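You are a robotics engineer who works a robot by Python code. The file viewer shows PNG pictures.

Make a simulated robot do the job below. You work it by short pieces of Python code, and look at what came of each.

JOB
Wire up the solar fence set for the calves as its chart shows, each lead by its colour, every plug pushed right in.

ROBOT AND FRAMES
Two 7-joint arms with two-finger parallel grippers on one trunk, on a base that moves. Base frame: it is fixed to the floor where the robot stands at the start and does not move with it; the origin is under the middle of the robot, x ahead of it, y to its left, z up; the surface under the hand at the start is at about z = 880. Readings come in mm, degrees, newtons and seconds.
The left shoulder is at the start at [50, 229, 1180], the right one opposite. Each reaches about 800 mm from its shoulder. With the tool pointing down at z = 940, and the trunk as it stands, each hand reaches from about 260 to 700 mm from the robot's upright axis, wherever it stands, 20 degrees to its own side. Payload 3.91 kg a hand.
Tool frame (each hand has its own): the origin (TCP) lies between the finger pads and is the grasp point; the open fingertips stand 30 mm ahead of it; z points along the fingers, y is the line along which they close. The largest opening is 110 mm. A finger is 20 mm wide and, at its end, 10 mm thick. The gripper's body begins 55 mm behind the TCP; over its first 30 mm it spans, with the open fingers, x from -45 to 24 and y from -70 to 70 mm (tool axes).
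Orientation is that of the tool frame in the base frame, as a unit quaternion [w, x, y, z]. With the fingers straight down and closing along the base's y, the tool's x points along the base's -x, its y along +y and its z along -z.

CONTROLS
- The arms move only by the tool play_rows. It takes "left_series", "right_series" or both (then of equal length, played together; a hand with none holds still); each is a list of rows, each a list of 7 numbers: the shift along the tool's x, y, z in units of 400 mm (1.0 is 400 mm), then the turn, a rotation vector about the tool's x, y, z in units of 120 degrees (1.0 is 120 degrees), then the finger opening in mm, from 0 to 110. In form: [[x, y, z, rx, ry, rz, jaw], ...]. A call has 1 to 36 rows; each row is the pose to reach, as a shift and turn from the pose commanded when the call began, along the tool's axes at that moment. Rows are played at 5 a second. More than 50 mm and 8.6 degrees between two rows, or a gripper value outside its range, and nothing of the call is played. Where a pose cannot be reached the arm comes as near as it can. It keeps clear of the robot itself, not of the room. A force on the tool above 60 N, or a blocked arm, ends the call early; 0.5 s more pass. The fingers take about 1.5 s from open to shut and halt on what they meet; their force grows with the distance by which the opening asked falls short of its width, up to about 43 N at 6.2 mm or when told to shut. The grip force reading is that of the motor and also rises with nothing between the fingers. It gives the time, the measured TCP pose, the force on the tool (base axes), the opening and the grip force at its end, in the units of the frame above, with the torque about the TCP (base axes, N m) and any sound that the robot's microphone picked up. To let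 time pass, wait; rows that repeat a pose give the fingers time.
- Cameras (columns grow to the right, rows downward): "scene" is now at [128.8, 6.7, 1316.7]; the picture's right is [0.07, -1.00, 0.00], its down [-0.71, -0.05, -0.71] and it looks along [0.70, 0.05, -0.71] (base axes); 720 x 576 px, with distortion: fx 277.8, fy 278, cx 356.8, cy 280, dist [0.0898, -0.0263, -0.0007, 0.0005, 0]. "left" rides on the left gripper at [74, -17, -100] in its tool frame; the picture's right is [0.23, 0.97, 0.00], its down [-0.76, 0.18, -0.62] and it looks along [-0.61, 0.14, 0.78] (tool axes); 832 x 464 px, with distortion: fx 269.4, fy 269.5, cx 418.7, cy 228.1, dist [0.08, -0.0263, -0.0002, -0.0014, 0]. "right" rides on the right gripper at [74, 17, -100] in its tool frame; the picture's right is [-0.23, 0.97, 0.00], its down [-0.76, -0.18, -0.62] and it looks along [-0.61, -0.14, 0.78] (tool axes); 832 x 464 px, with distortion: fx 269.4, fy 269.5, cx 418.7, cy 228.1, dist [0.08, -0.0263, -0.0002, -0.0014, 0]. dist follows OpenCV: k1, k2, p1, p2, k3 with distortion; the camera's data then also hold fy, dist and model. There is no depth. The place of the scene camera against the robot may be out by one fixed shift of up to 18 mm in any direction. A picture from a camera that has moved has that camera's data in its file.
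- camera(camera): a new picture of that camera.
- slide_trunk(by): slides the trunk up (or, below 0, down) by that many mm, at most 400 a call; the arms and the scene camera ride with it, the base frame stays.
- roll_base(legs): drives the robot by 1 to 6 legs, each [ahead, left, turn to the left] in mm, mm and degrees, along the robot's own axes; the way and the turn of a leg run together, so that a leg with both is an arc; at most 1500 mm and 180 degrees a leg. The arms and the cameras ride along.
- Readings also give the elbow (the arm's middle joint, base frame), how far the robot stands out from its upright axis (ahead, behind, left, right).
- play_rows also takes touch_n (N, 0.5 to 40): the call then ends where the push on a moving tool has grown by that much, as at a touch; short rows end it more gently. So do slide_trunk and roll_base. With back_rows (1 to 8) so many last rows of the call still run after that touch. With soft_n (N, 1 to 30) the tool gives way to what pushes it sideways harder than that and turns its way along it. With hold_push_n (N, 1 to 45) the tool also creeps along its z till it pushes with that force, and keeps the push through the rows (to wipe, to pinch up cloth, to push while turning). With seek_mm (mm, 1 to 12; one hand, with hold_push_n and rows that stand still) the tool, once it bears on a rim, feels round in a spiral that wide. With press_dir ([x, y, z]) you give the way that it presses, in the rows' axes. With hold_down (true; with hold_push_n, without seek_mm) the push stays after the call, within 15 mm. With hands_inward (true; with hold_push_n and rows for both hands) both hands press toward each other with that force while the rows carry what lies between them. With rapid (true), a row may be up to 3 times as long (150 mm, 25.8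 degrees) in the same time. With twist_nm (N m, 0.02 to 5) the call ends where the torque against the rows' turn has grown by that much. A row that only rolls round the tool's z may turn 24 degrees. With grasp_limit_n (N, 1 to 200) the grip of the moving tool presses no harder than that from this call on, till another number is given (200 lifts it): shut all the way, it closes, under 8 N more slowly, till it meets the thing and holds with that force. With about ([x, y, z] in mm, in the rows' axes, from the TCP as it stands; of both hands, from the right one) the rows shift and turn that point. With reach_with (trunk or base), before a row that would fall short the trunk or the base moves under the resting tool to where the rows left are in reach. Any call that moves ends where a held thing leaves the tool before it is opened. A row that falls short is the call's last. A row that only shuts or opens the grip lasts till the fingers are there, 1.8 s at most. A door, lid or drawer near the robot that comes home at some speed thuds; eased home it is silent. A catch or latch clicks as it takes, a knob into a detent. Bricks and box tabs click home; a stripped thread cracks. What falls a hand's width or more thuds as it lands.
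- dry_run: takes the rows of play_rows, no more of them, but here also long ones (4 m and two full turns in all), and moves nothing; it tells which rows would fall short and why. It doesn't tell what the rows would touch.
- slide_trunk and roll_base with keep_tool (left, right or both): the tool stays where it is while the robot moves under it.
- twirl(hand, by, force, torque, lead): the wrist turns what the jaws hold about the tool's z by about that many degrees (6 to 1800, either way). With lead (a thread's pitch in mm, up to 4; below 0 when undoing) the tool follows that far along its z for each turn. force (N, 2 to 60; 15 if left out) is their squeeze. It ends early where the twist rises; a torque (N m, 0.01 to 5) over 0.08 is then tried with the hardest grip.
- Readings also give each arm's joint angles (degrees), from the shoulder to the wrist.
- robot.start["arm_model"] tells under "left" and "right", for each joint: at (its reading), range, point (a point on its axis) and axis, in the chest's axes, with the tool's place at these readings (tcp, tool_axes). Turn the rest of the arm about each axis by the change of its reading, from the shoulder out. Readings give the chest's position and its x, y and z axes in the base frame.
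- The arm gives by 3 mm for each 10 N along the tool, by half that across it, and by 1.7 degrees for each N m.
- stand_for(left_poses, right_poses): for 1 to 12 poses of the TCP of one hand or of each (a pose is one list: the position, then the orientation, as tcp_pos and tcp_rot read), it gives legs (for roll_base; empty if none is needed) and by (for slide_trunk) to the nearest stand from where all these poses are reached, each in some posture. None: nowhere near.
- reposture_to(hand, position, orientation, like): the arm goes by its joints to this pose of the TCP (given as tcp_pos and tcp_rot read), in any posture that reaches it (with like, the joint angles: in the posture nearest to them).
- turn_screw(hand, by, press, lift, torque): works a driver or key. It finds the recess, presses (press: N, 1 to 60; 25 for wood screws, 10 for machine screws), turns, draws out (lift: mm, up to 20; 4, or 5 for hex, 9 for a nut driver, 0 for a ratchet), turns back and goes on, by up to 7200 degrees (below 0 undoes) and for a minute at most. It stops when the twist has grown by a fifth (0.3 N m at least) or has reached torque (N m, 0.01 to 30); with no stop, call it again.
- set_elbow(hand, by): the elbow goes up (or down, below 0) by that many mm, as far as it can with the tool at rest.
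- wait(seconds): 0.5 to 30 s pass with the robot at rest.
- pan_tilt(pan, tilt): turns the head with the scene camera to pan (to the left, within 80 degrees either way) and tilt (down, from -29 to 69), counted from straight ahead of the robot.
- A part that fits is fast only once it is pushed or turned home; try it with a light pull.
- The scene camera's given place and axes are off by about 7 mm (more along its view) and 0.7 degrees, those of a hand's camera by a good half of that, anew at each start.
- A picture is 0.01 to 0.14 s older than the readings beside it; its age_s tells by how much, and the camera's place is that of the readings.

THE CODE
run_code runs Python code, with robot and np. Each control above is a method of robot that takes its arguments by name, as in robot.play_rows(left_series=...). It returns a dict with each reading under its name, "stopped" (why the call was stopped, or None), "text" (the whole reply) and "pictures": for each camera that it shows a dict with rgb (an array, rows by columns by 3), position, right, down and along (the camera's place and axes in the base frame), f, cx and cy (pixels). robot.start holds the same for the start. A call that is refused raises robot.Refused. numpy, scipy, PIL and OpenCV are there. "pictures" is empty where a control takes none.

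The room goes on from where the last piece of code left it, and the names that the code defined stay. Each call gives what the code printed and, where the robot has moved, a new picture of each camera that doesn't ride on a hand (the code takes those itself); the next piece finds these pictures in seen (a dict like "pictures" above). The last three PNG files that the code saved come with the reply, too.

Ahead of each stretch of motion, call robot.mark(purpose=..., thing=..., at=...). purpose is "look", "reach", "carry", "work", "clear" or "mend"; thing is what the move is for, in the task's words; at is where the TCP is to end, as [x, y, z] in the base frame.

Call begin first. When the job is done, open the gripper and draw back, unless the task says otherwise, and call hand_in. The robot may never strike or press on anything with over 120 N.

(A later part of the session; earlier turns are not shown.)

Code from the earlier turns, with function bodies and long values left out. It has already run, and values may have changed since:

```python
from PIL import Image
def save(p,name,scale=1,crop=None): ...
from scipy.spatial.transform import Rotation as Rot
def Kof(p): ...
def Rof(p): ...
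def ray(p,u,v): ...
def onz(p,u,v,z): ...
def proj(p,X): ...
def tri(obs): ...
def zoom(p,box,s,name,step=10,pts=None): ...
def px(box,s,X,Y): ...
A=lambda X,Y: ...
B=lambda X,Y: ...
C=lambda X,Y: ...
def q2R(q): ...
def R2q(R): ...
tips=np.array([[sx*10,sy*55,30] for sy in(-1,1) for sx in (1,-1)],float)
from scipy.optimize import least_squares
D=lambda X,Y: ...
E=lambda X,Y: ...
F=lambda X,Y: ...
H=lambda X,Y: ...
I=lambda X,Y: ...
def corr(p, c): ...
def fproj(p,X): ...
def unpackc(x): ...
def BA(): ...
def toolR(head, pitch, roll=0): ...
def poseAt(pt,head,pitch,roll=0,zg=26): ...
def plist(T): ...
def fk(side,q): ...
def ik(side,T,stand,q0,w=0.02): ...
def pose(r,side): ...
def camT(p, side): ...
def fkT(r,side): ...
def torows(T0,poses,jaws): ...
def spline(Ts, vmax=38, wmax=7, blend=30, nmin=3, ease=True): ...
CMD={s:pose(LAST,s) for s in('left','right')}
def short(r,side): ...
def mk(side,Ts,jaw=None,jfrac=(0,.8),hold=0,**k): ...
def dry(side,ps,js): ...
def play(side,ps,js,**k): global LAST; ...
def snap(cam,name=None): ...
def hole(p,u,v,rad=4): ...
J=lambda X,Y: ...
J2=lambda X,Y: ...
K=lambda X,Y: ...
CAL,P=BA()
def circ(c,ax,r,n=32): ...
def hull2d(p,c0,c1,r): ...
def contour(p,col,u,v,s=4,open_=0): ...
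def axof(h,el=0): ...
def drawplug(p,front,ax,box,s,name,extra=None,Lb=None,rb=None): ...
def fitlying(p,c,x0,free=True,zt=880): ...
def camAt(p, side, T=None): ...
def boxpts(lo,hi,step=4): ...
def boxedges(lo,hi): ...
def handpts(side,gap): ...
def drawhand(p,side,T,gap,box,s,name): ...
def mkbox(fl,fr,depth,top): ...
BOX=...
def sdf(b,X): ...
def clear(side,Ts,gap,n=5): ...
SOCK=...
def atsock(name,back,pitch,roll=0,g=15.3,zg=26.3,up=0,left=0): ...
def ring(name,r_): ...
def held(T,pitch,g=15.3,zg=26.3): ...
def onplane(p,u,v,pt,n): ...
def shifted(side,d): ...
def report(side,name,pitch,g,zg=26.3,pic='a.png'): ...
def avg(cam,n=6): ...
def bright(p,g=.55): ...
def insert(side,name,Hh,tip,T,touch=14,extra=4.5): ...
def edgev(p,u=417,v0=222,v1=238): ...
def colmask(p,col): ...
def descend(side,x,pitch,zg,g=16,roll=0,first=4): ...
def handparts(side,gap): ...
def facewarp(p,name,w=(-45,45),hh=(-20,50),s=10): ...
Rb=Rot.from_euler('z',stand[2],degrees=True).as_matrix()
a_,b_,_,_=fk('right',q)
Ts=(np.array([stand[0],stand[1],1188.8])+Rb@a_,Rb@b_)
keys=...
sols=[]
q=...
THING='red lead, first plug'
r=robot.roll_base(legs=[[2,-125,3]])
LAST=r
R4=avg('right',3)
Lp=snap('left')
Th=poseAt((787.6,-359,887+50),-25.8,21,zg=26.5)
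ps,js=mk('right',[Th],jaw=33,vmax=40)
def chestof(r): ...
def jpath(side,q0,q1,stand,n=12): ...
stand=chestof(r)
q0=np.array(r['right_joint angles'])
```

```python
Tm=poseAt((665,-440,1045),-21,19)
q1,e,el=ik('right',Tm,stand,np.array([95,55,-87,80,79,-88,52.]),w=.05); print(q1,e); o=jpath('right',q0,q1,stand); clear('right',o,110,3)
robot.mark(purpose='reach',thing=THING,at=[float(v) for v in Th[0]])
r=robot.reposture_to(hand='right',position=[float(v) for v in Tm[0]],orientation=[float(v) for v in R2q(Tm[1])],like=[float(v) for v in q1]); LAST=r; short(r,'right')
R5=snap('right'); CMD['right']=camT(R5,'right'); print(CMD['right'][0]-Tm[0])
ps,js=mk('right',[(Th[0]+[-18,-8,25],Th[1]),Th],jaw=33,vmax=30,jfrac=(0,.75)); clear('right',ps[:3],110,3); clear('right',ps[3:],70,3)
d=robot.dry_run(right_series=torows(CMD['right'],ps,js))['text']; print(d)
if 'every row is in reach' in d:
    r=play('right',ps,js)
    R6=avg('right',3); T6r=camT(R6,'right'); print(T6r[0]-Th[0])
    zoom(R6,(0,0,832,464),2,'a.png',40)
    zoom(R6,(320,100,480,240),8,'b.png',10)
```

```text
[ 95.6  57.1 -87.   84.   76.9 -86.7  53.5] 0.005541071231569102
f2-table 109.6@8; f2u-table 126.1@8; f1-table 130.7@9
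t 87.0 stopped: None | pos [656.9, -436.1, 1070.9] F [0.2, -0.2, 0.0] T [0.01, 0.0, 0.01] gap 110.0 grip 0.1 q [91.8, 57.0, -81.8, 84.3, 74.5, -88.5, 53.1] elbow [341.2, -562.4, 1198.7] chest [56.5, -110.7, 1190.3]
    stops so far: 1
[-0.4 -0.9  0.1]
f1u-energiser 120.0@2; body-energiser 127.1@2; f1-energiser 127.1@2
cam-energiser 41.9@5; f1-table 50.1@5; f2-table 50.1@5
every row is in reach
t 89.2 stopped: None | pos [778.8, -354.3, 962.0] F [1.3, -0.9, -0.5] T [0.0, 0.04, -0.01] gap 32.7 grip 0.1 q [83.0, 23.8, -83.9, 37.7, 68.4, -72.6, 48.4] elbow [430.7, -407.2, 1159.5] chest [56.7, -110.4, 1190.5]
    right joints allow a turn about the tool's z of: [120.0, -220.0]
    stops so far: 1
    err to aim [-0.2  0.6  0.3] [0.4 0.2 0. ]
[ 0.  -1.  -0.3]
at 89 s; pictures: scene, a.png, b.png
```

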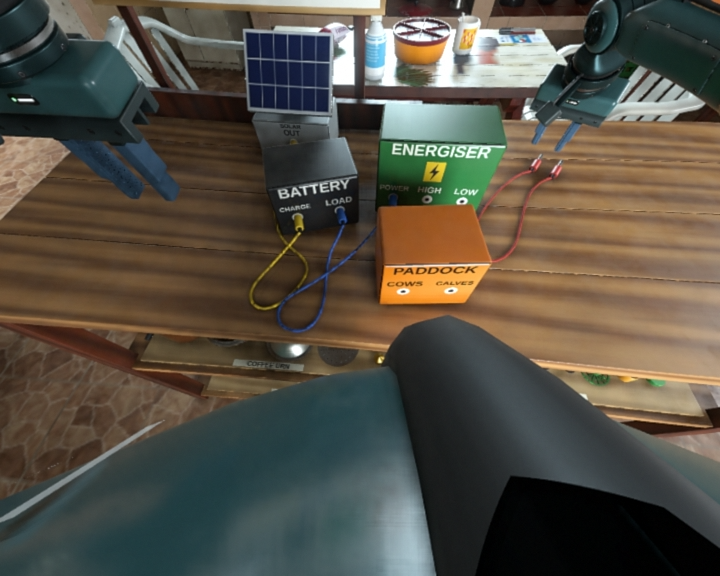

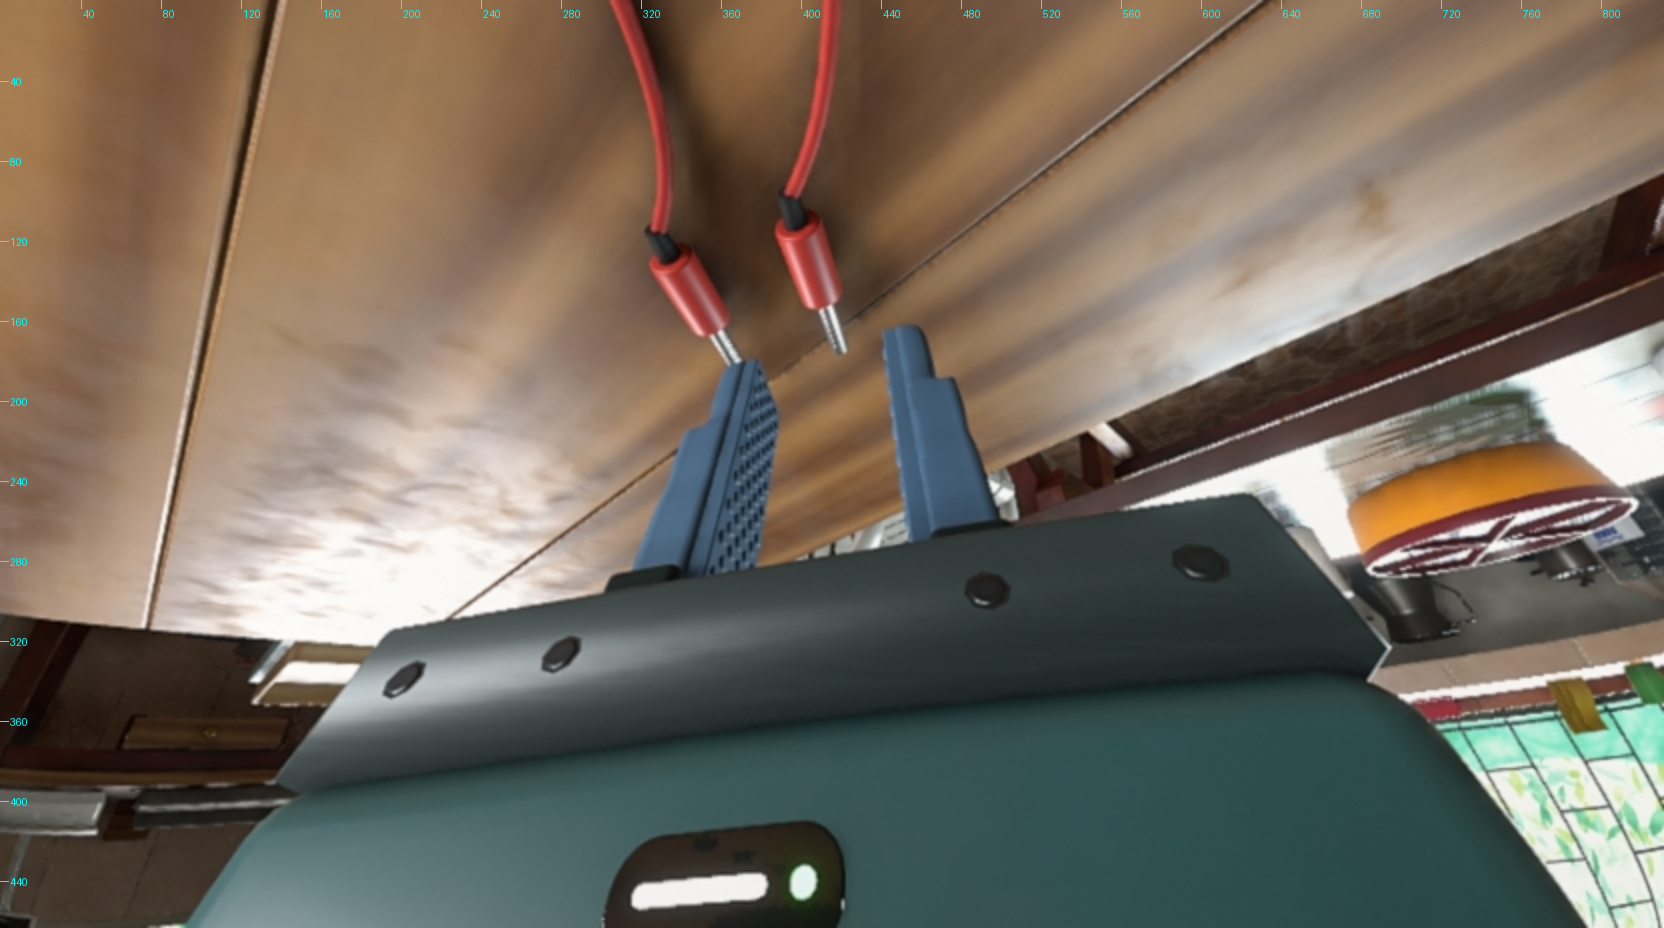

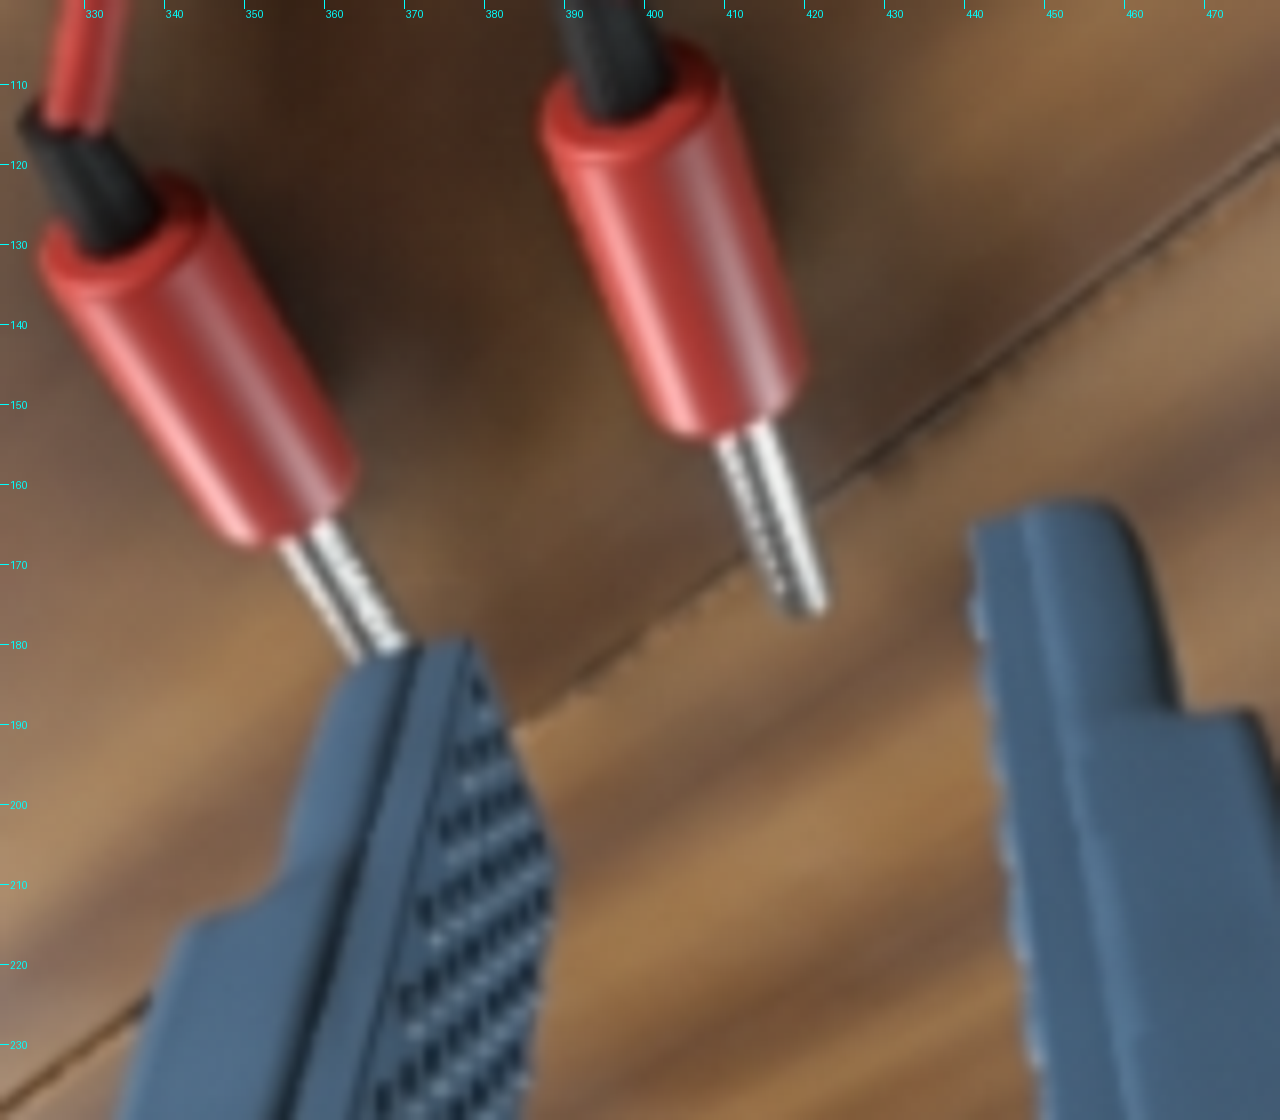

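```python
_cm2=colmask
def colmask(p,col):
    a=p['rgb'].astype(float); r_,g,b=a[...,0],a[...,1],a[...,2]
    if col=='red': return (r_-g)-1.2*(g-b)-25
    return _cm2(p,col)
r6=corr(R6,CAL); Kr=lambda X,Y:px((320,100),8,X,Y)
cr=camAt(R6,'right')
for pt,uv in (([10,-16.35,30],Kr(470,637)),([-10,-16.35,30],Kr(560,870)),([10,16.35,30],Kr(970,524))): print(fproj(cr,np.array(pt))[0]-uv)
out=[]
for (u,v),x0 in (((403,130),[802,-366,-25.8,27,7.]),((343,145),[784,-403,-25.8,27,7.])):
    x,e=fitlying(r6,contour(R6,'red',u,v,open_=9),x0); print(np.round(x,2).tolist(),e); out.append(x)
tp=onz(r6,*Kr(803,600),887); print('tip',tp,(tp[:2]-out[0][:2])@axof(out[0][2])[:2])
LB=26.5;LP=29
drawplug(r6,[[q[0],q[1],887] for q in out],[axof(q[2]) for q in out],(310,85,450,200),9,'a.png')
for nm,p in (('R4',R4),('R5',R5)):
    c=corr(p,CAL)
    for k in ('LOW','CALVES'):
        uv=fproj(c,SOCK[k][0])[0]
        if 12<uv[0]<820 and 12<uv[1]<300: hh=hole(p,*uv,5); print(nm,k,uv,hh,onz(c,*hh,924.6))
zoom(R5,(0,0,832,464),2,'b.png',40)
```

```text
[ 2.9 -1.8]
[ 2.9 -0.5]
[ 1.2 -1.2]
[798.97, -368.71, -24.97, 23.46, 7.45] 0.11567766964496684
[781.76, -404.66, -25.06, 23.34, 7.56] 0.12241076023150299
tip [ 825.2 -381.   887. ] 28.973542907593103
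R4 LOW [658.  183.4] (654.0376280396011, 184.31993559611888) [ 610.5 -200.8  924.6]
at 89 s; pictures: a.png, b.png
```

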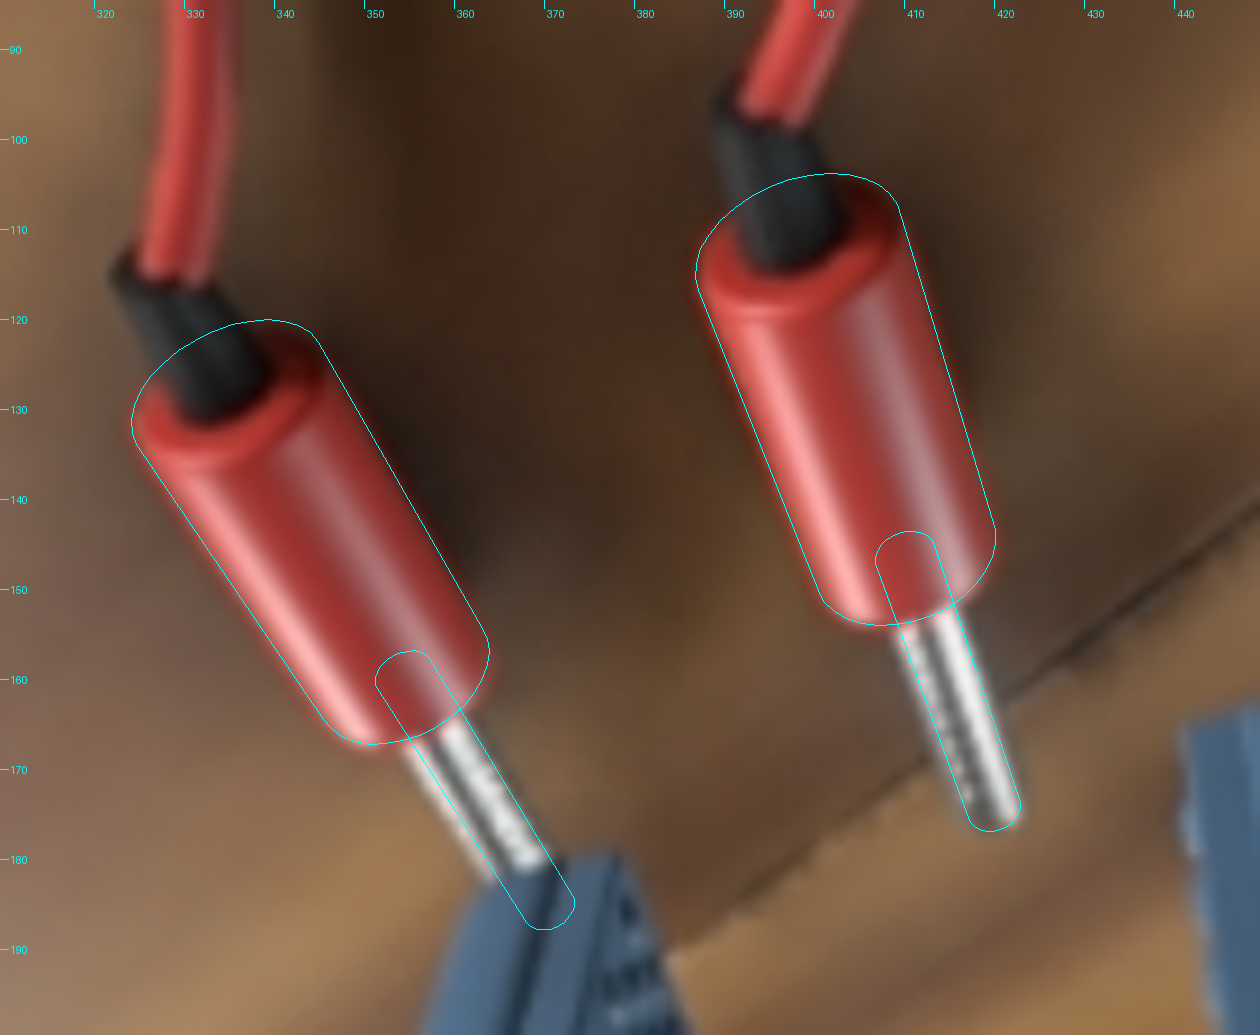

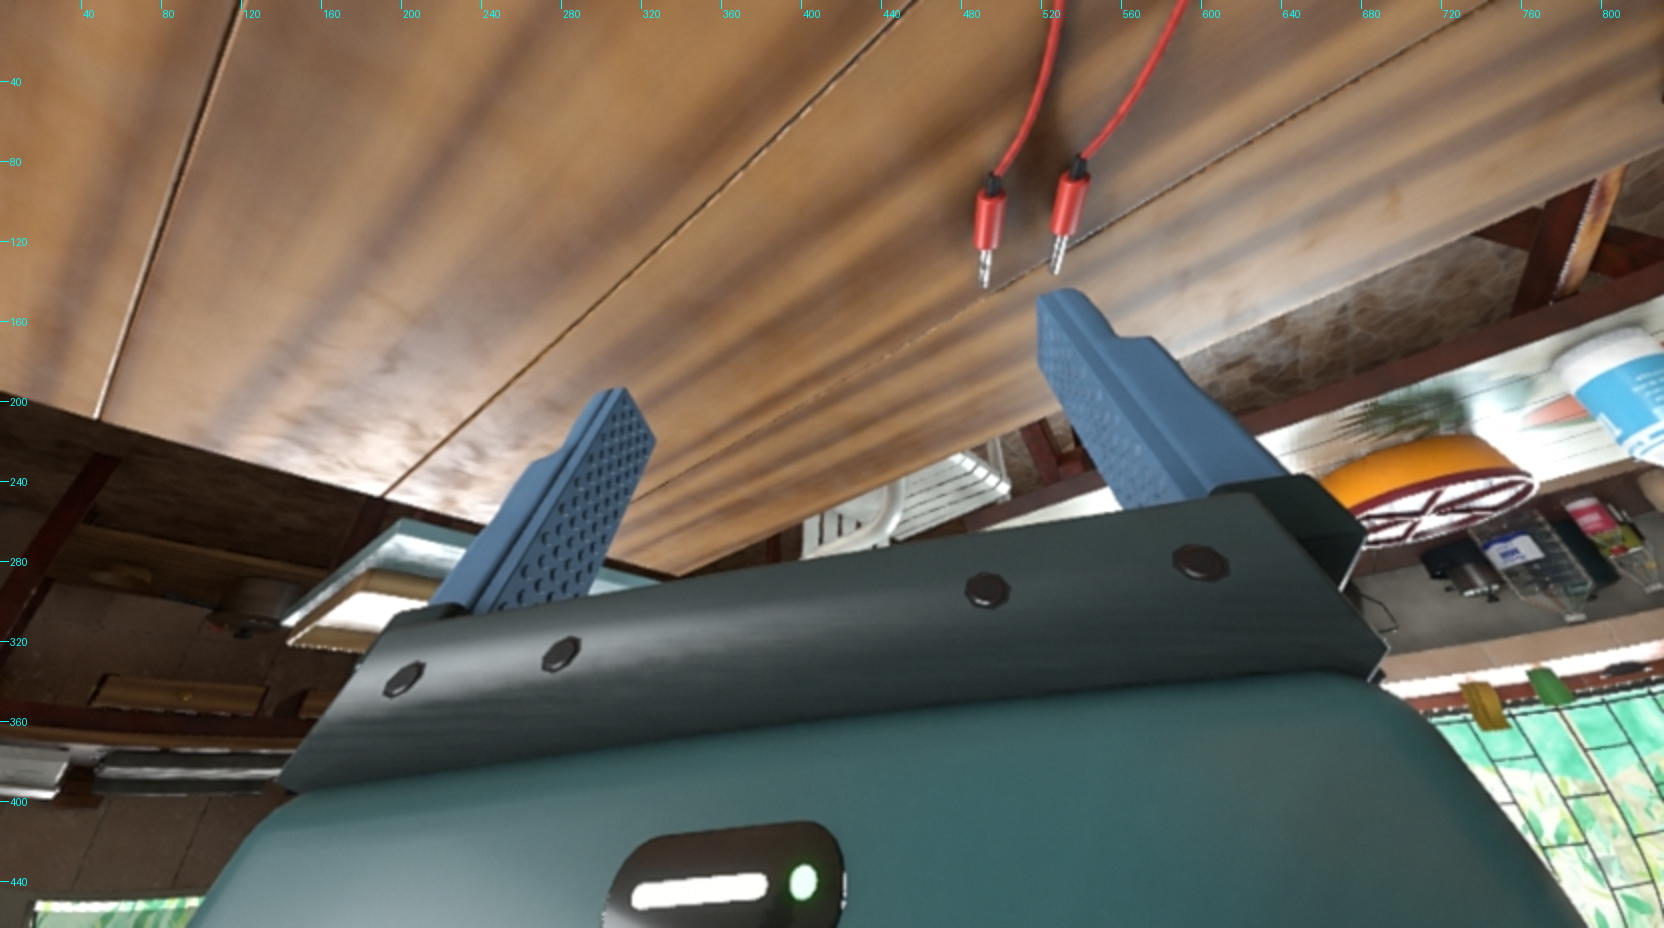

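```python
obsR=[(tips[0],I(399,221)),(tips[1],I(444,301)),(tips[2],I(1015,82)),(tips[3],I(1015,187)),(np.array([10,-16.35,30]),Kr(470,637)),(np.array([-10,-16.35,30]),Kr(560,870)),(np.array([10,16.35,30]),Kr(970,524))]
c0=np.r_[CAL['right'][0],CAL['right'][1]]
def resR(x):
    CAL['right']=(x[:3],x[3:]); c=camAt(R6,'right')
    return np.r_[np.ravel([fproj(c,p_)[0]-uv for p_,uv in obsR])/.8,(x[:3]-c0[:3])/1.5,(x[3:]-c0[3:])/.15]
s=least_squares(resR,c0); print(c0,s.x,resR(s.x)[:14]*.8)
r6=corr(R6,CAL); r5=corr(R5,CAL)
x,e=fitlying(r6,contour(R6,'red',403,130,open_=9),[799,-368.5,-25],free=False); print(x,e)
x2,e=fitlying(r6,contour(R6,'red',343,145,open_=9),[782,-404.5,-25],free=False); print(x2,e)
tp=onz(r6,*Kr(803,600),887); x=np.r_[(tp-axof(-25)*29)[:2],-25.0]; print('from tip',x)
print('tip tri',tri([(r6,)+Kr(803,600),(r5,)+px((0,0),2,1057,270)]))
CMD['right']=T6r
R7,T7r=descend('right',x,21,26.7,g=16.5)
r7=corr(R7,CAL)
x9,e=fitlying(r7,contour(R7,'red',412,195,open_=12),x,free=False); print(x9,e)
gp=T7r[0]+T7r[1]@[0,0,26.7]; d=np.array([x9[0],x9[1],887])-gp
print('front ahead of finger centre',d@axof(x[2]),'left',d@axof(x[2]+90),'up',d[2])
drawplug(r7,[x9[0],x9[1],887],axof(x9[2]),(355,145,475,265),9,'b.png')
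```

```text
[ 2.6  0.1  1.9 -0.3 -0.3  0.4] [ 3.7 -0.3  1.4 -0.3 -0.3  0.4] [-0.9 -0.5  0.5  1.1 -0.1 -0.   0.1  0.5  0.8 -0.9  1.   0.2 -1.1 -0.2]
[ 800.3 -367.8  -25.5] 0.7432988293400058
[ 783.7 -404.8  -24.6] 1.007952389451816
from tip [ 799.2 -367.5  -25. ]
tip tri (array([ 822.6, -377.9,  889.8]), [0.2, 0.2])
t 90.5 stopped: None | pos [775.8, -356.5, 915.9] F [-0.4, -1.7, -0.4] T [0.01, 0.0, 0.0] gap 32.7 grip 0.0 q [78.6, 23.1, -83.8, 36.5, 66.6, -68.1, 48.7] elbow [426.7, -406.0, 1133.6] chest [56.7, -110.4, 1190.5]
    right joints allow a turn about the tool's z of: [120.0, -220.0]
    stops so far: 1
    err to aim [ 0.2 -0.1 -0. ] [ 0.1  0.2 -0.4]
t 92.1 stopped: stopped in row 6 (right hand): the force on the tool changed by as much as was asked; the commanded pose now lies on the row's line, as far along as the tool got | pos [775.7, -354.2, 911.6] F [-0.8, -0.7, 0.4] T [-0.01, 0.01, -0.02] gap 32.7 grip 0.0 q [78.1, 22.8, -83.6, 35.9, 66.4, -67.7, 48.5] elbow [428.1, -403.2, 1130.6] chest [56.7, -110.4, 1190.5]
    right joints allow a turn about the tool's z of: [120.0, -220.0]
    stops so far: 1
    stopped in row 6 (right hand): the force on the tool changed by as much as was asked; the commanded pose now lies on the row's line, as far along as the tool got
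    err to aim [0.1 2.2 7.7] [ 0.1  0.2 -0.4]
[-0.1  0.4 -0. ] lowest corner 880.3316731715382 880.0080554408305
[ 798.7 -366.7  -24.1] 1.1251048038618592
front ahead of finger centre 15.957925423354572 left 0.2324435191718649 up 0.00906483794324231
at 92 s; pictures: scene, b.png
```

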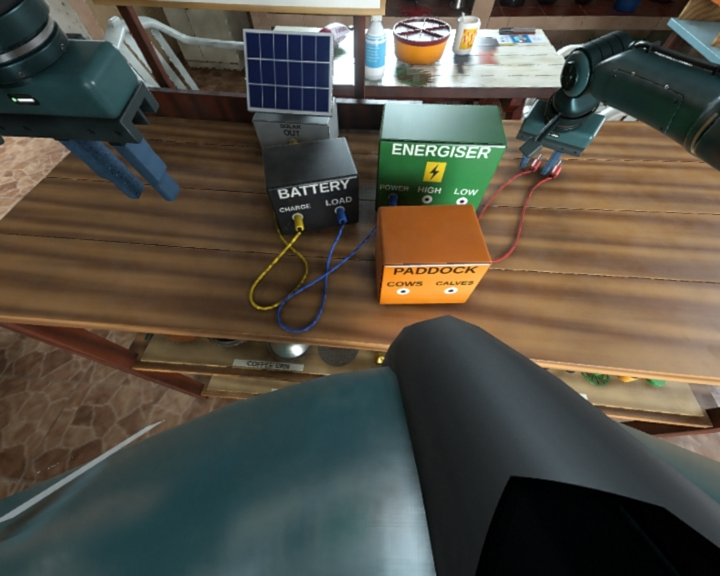

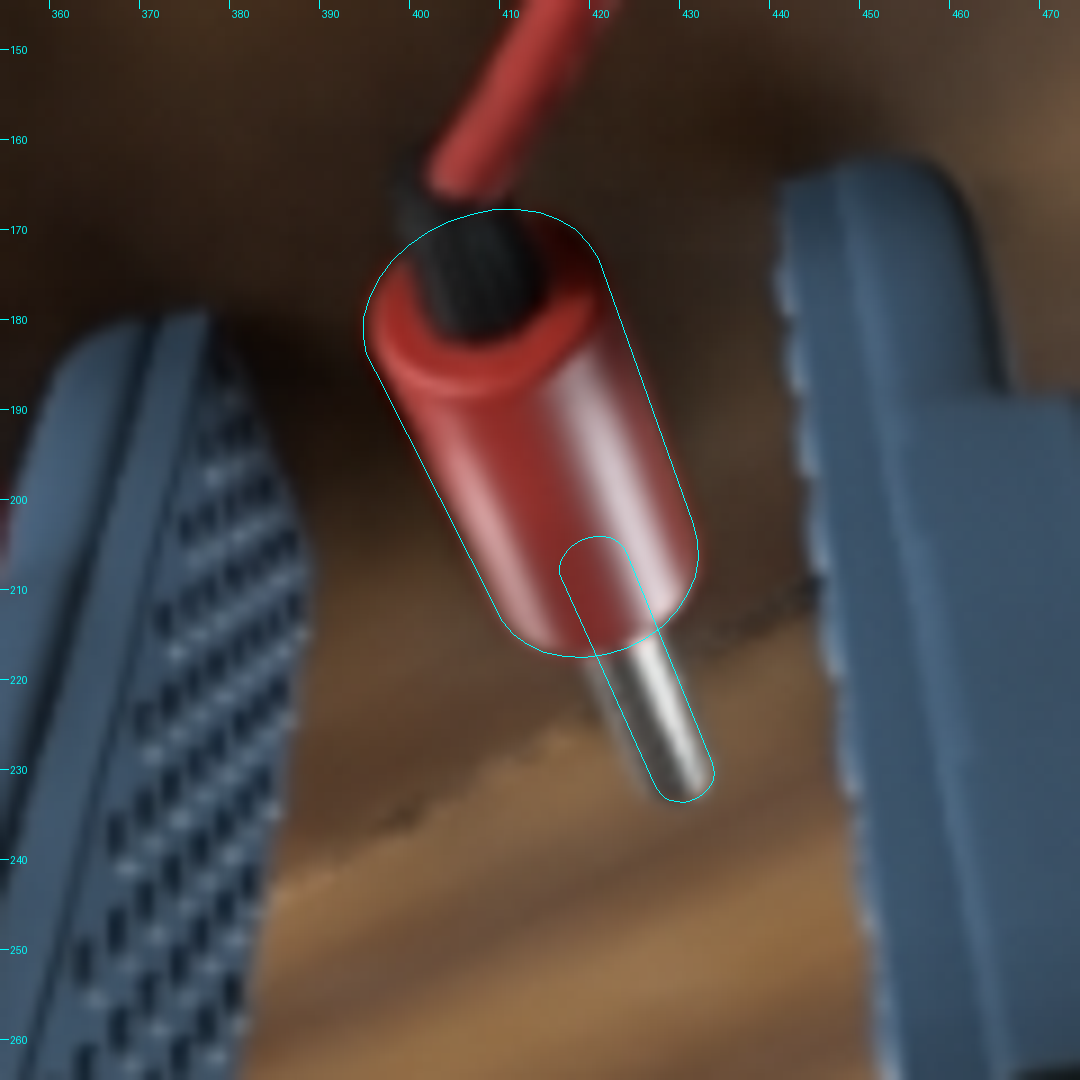

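```python
Tn=shifted('right',[0,0,0.4])
robot.mark(purpose='reach',thing=THING,at=[float(a) for a in Tn[0]])
r=play('right',[Tn,Tn],[24,0])
R8=avg('right',3)
PIT,G,ZG=21,16.0,26.6
f4,a4=held((np.zeros(3),np.eye(3)),PIT,G,ZG)
drawplug(camAt(R8,'right'),f4,a4,(375,150,465,245),12,'a.png')
SOCK['LOW']=(np.array([610.3,-197.5,924.6]),3.8)
Tv=atsock('LOW',37,PIT,45,g=G,zg=ZG,left=-42,up=4)
way=[shifted('right',[-12,0,45]),poseAt((620,-330,945),-5,PIT,28),atsock('LOW',40,PIT,45,g=G,zg=ZG,left=-80,up=12),Tv]
ps,js=mk('right',way,jaw=0,vmax=30,wmax=7,blend=22)
clear('right',ps,13,6); dry('right',ps,js)
pl=np.array([held(T,PIT,G+29,ZG)[0] for T in ps]); print('pin tip clear',{k:round(float(sdf(b,pl).min()),1) for k,b in BOX.items()})
clear('right',[atsock('LOW',b,PIT,45,g=G,zg=ZG) for b in (34,0)],13,6)
```

```text
t 93.1 stopped: None | pos [776.6, -353.5, 912.7] F [0.0, 0.2, 0.2] T [-0.02, 0.01, 0.01] gap 12.5 grip 42.9 q [78.2, 22.4, -83.6, 35.3, 66.4, -67.7, 48.3] elbow [424.9, -403.3, 1132.3] chest [56.7, -110.5, 1190.5]
    right joints allow a turn about the tool's z of: [120.0, -220.0]
    stops so far: 1
    err to aim [1.1 2.5 0.4] [ 0.1  0.2 -0.4]
f1-table 10.5@0; f2-table 10.5@0; f1u-table 27.0@0; f2u-table 27.0@0; f1-paddock 39.6@12; f1-energiser 42.6@12
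13 rows; every row is in reach
pin tip clear {'paddock': 86.9, 'energiser': 13.2, 'battery': 228.4, 'solar': 345.3, 'panel': 346.3, 'table': 17.3, 'chart': 386.9}
f1-energiser 5.6@1; f2-energiser 5.6@1; f1u-energiser 11.1@1; f2u-energiser 11.1@1; f1u-paddock 11.3@0; f1-paddock 14.0@0
at 93 s; pictures: scene, a.png
```

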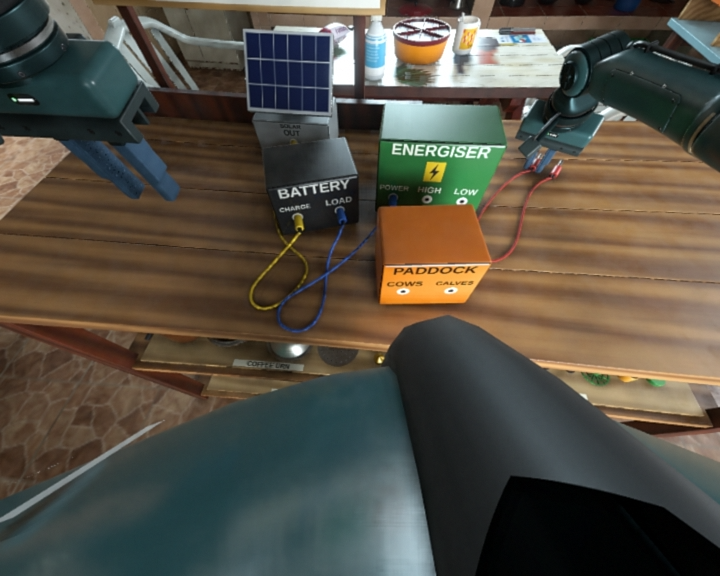

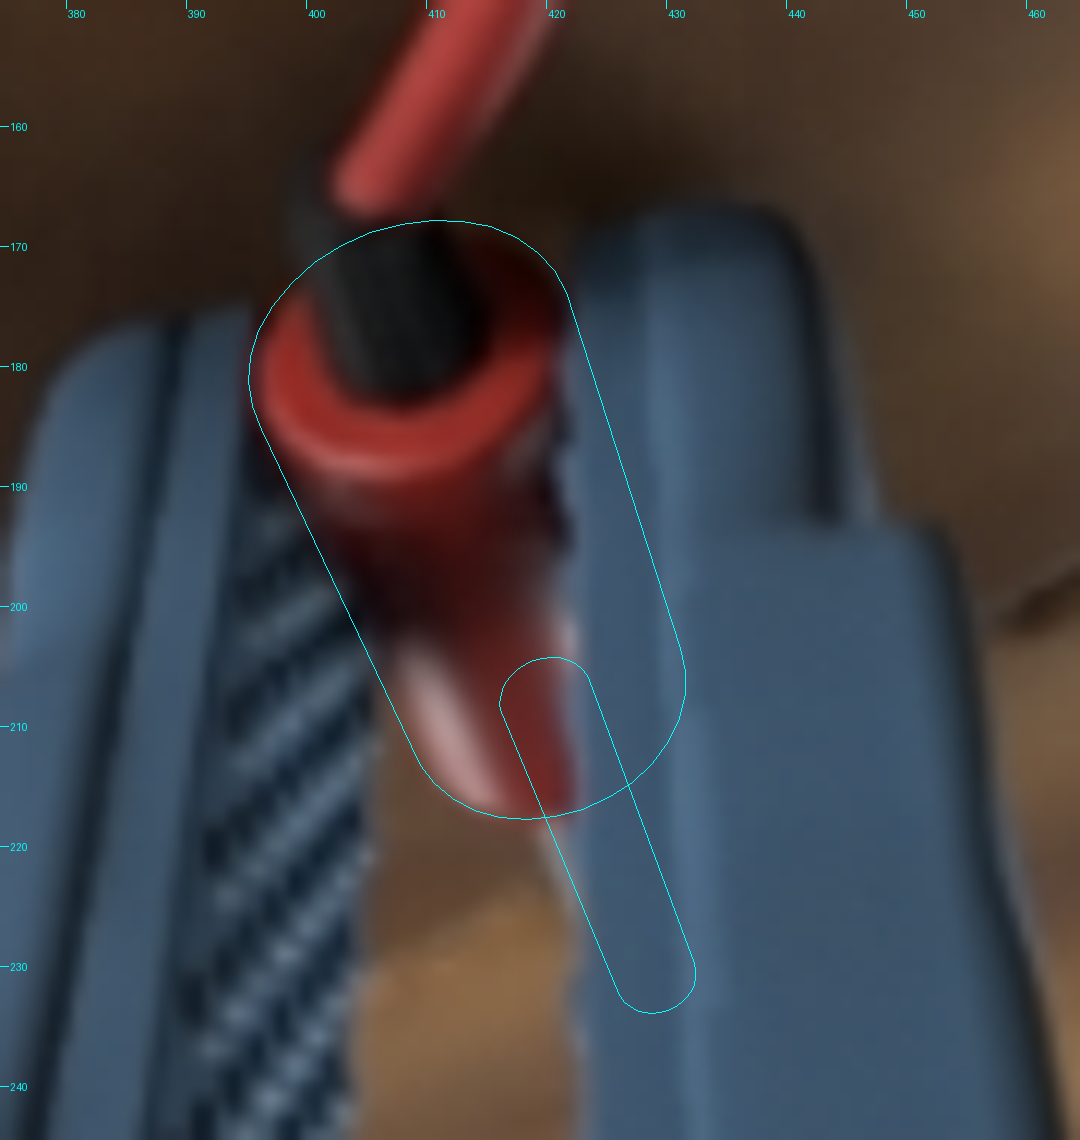

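```python
Tv=atsock('LOW',37,PIT,45,g=G,zg=ZG,left=-47,up=3)
way=[shifted('right',[-12,0,45]),poseAt((620,-330,945),-5,PIT,28),atsock('LOW',40,PIT,45,g=G,zg=ZG,left=-85,up=10),Tv]
ps,js=mk('right',way,jaw=0,vmax=28,wmax=6.5,blend=22)
robot.mark(purpose='carry',thing='red lead, first plug to ENERGISER LOW',at=[float(a) for a in atsock('LOW',33,PIT,45,g=G,zg=ZG)[0]])
r=play('right',ps,js)
R9=avg('right',3); T9r=camT(R9,'right'); print(T9r[0]-Tv[0]); r9=corr(R9,CAL)
f,a=held(T9r,PIT,G,ZG)
drawplug(r9,f,a,(380,140,510,260),9,'a.png',extra=[ring('LOW',3),ring('LOW',9)])
zoom(R9,(0,0,832,464),2,'b.png',40)
```

```text
t 96.4 stopped: None | pos [552.4, -262.7, 943.3] F [-0.4, 0.0, -0.4] T [-0.01, -0.03, 0.0] gap 12.5 grip 42.6 q [57.9, 67.2, -74.0, 109.2, 96.3, -35.7, 39.9] elbow [277.7, -595.8, 1121.0] chest [56.7, -110.4, 1190.5]
    right joints allow a turn about the tool's z of: [130.0, -210.0]
    stops so far: 1
    err to aim [ 0.2  3.4 -1.9] [-0.2 -0.4 -0.3]
[ 1.6  1.3 -0.3]
at 96 s; pictures: scene, a.png, b.png
```

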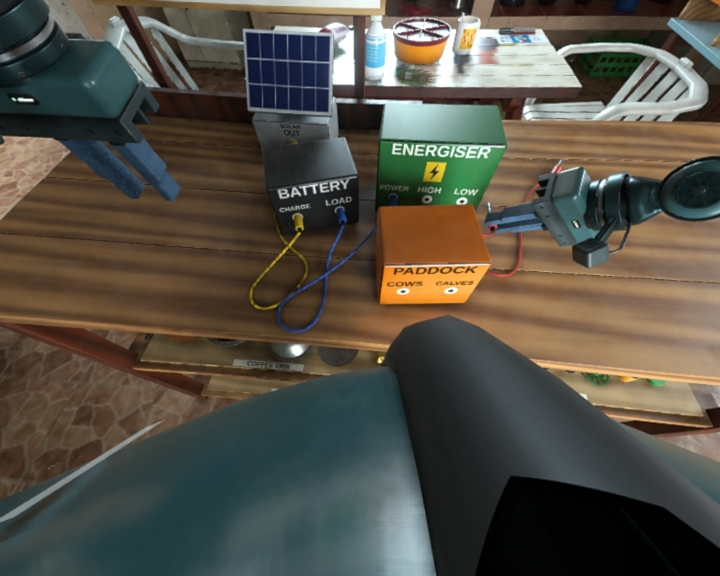

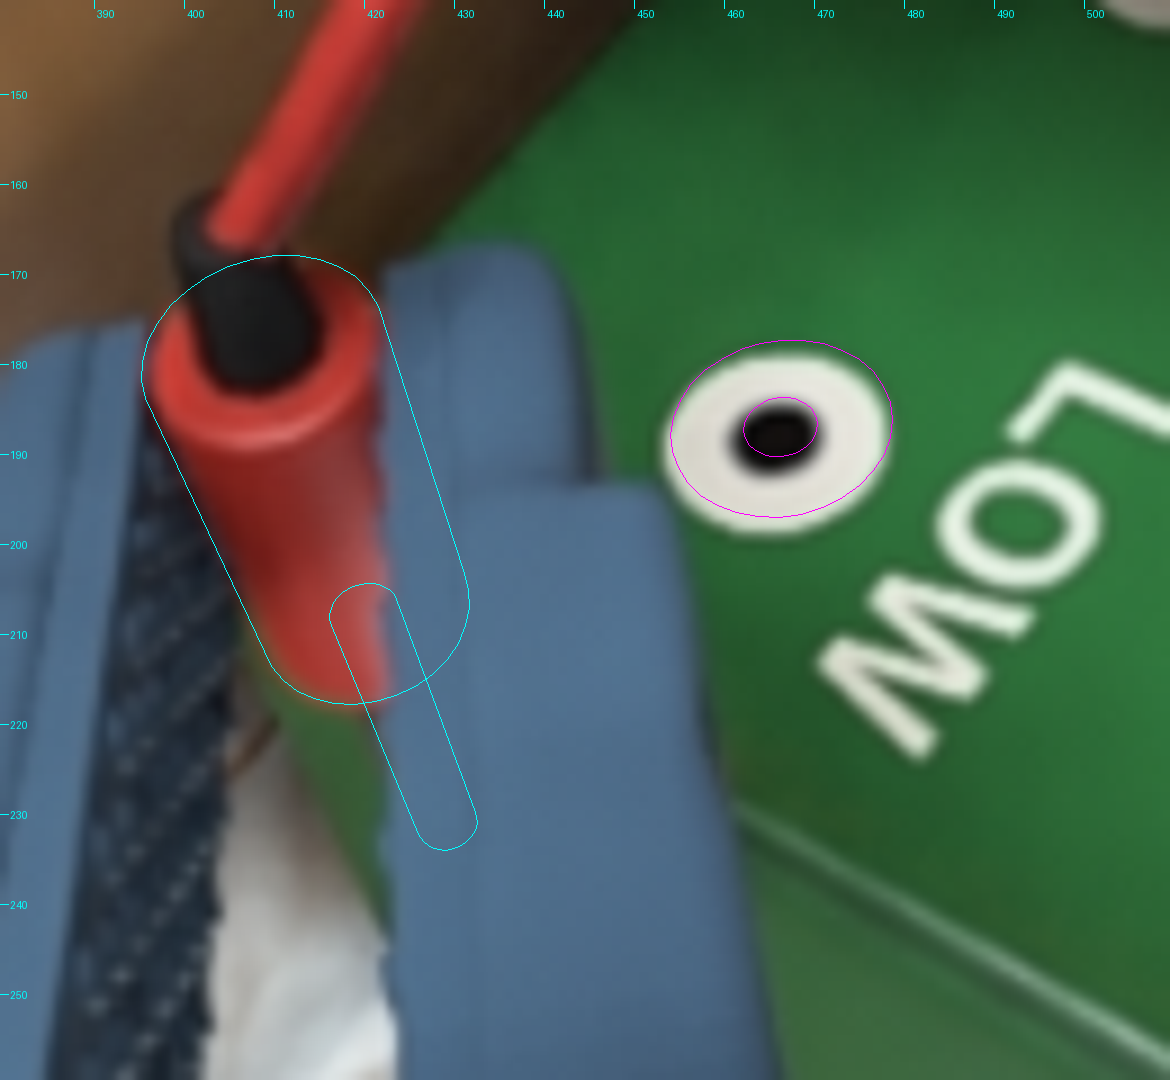

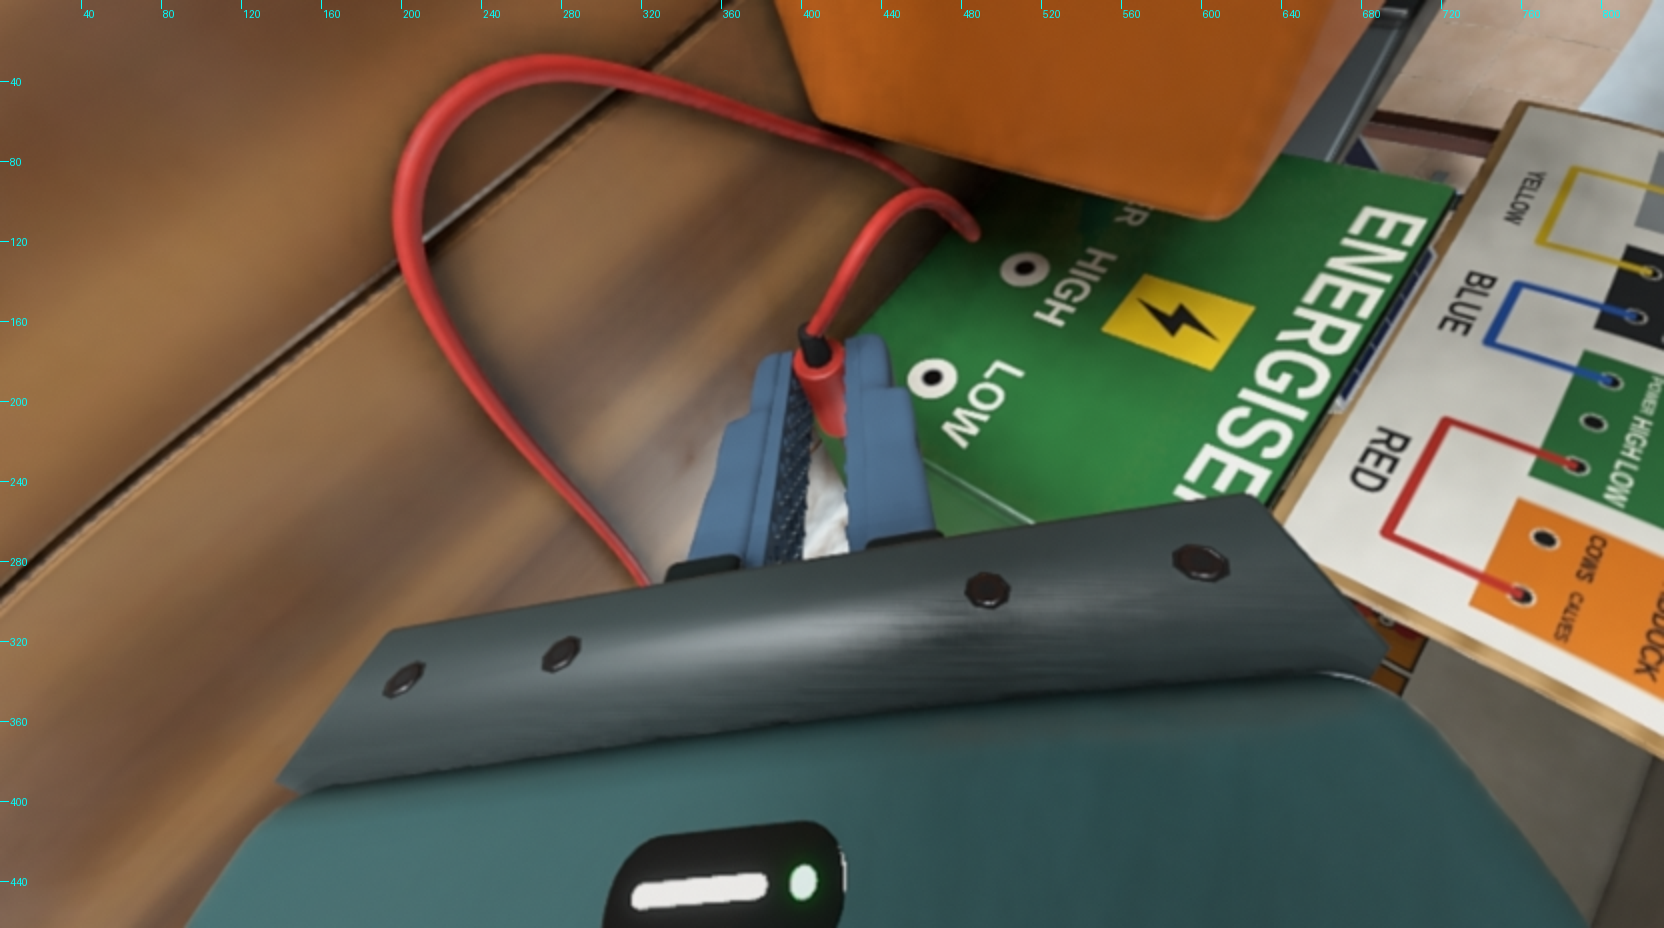

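```python
hL9=hole(R9,465.7,188.5,7); hH9=hole(R9,512,134,7); r4=corr(R4,CAL); hL4=hole(R4,654,184.3,5); hH4=hole(R4,706,176.5,5)
print('LOW z',onz(r9,*hL9,924.6),'plane',onplane(r9,*hL9,SOCK['LOW'][0],axof(3.8)),'tri',tri([(r9,)+hL9,(r4,)+hL4]))
print('HIGH z',onz(r9,*hH9,924.6),'plane',onplane(r9,*hH9,SOCK['LOW'][0],axof(3.8)),'tri',tri([(r9,)+hH9,(r4,)+hH4]))
for z in (922,923,924,925,926):
    a_,b_=onz(r9,*hL9,z),onz(r9,*hH9,z); print(z,a_,np.linalg.norm(a_-b_),np.degrees(np.arctan2(*(b_-a_)[[1,0]]))-90)
S11=avg('scene',4); s11=corr(S11,CAL)
print('scene LOW',onz(s11,*hole(S11,*fproj(s11,SOCK['LOW'][0])[0],3),923.5),'HIGH',onz(s11,*hole(S11,428,199,3),923.5))
drawplug(s11,f,a,(450,180,530,250),12,'a.png',extra=[ring('LOW',9)])
print('tip',f+a*29)
```

```text
LOW z [ 611.2 -198.2  924.6] plane [ 610.4 -198.7  925. ] tri (array([ 609.6, -199.5,  925.3]), [0.3, 0.3])
HIGH z [ 607.7 -136.1  924.6] plane [ 606.3 -137.6  925.3] tri (array([ 605.9, -137.9,  925.6]), [0.2, 0.2])
922 [ 616.3 -194.8  922. ] 64.16909345306064 3.245229099146883
923 [ 614.4 -196.1  923. ] 63.403222071208596 3.2452290991469113
924 [ 612.4 -197.4  924. ] 62.63735068935651 3.2452290991467265
925 [ 610.5 -198.7  925. ] 61.87147930750446 3.2452290991467407
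926 [ 608.5 -200.   926. ] 61.105607925652414 3.245229099146755
scene LOW [ 610.9 -197.4  923.5] HIGH [ 607.  -134.9  923.5]
tip [ 607.2 -244.   927.5]
at 96 s; pictures: a.png
```

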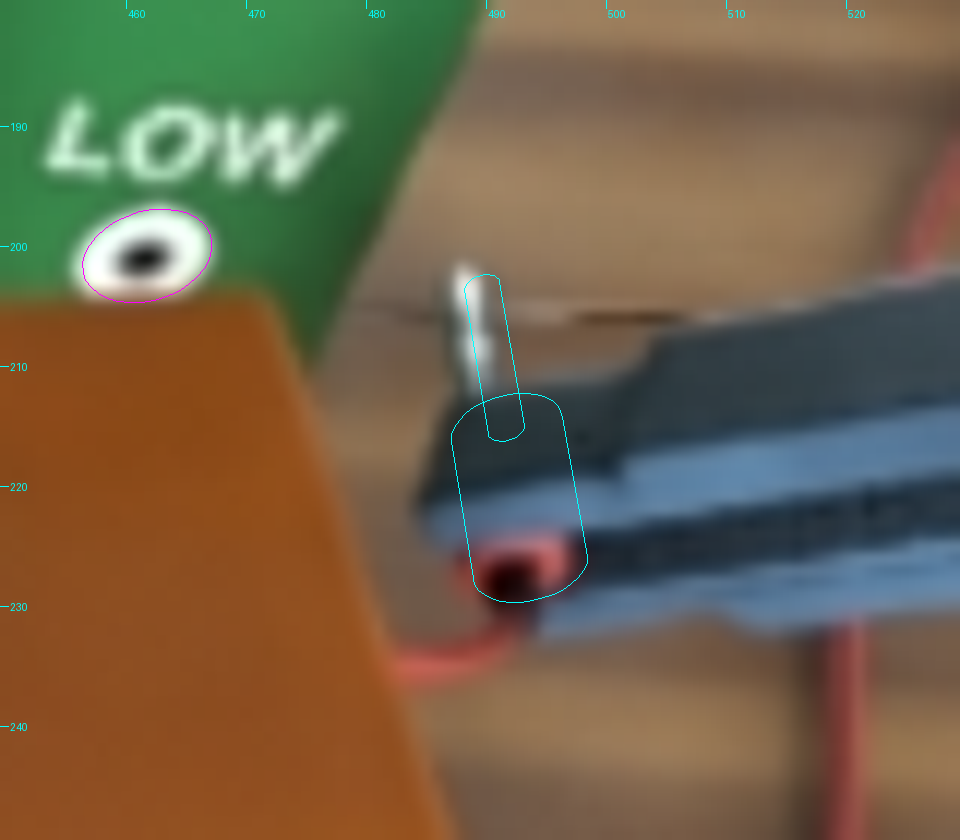

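```python
SOCK['LOW']=(np.array([610.5,-198.7,925.0]),3.4)
CMD['right']=T9r
Tpre=atsock('LOW',33.5,PIT,45,g=G,zg=ZG)
ps,js=mk('right',[Tpre],jaw=0,vmax=14)
clear('right',ps,13,4)
r=play('right',ps,js)
R10=avg('right',4); T10r=camT(R10,'right'); print(T10r[0]-Tpre[0],np.degrees(Rot.from_matrix(T10r[1]@Tpre[1].T).as_rotvec())); r10=corr(R10,CAL)
f,a=held(T10r,PIT,G,ZG)
hH=hole(R10,*fproj(r10,SOCK['LOW'][0]+axof(93.4)*61.9)[0],7); dH=onplane(r10,*hH,SOCK['LOW'][0],axof(3.4))-onplane(r9,*hH9,SOCK['LOW'][0],axof(3.4)); print('HIGH shift',dH)
w1=facewarp(r9,'LOW',w=(-30,80),hh=(-20,50),s=7); w2=facewarp(r10,'LOW',w=(-30,80),hh=(-20,50),s=7)
Image.fromarray(np.vstack([np.hstack([w1,w2]),np.hstack([w2,(w1/2+w2/2).astype(np.uint8)])])).save('a.png')
drawplug(r10,f,a,(380,140,510,260),9,'b.png',extra=[ring('LOW',3.6),ring('LOW',9)])
S12=avg('scene',4); drawplug(corr(S12,CAL),f,a,(430,175,510,245),12,'c.png',extra=[ring('LOW',9)])
```

```text
f1u-paddock 12.3@5; f1-paddock 14.9@5; f2-paddock 22.7@5; f2u-paddock 25.9@5
t 98.0 stopped: None | pos [551.5, -219.0, 942.0] F [0.2, -1.7, -0.2] T [-0.03, -0.02, 0.04] gap 12.5 grip 42.9 q [59.1, 61.1, -75.3, 110.1, 86.2, -35.9, 51.7] elbow [303.5, -579.1, 1109.9] chest [56.8, -110.5, 1190.5]
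    right joints allow a turn about the tool's z of: [120.0, -220.0]
    stops so far: 1
    err to aim [-1.1  0.7 -0.6] [-0.   0.4  0.1]
[ 1.  -0.2 -0. ] [0.  0.3 0.1]
HIGH shift [ 0.  -0.1  0.2]
at 98 s; pictures: scene, a.png, b.png, c.png
```

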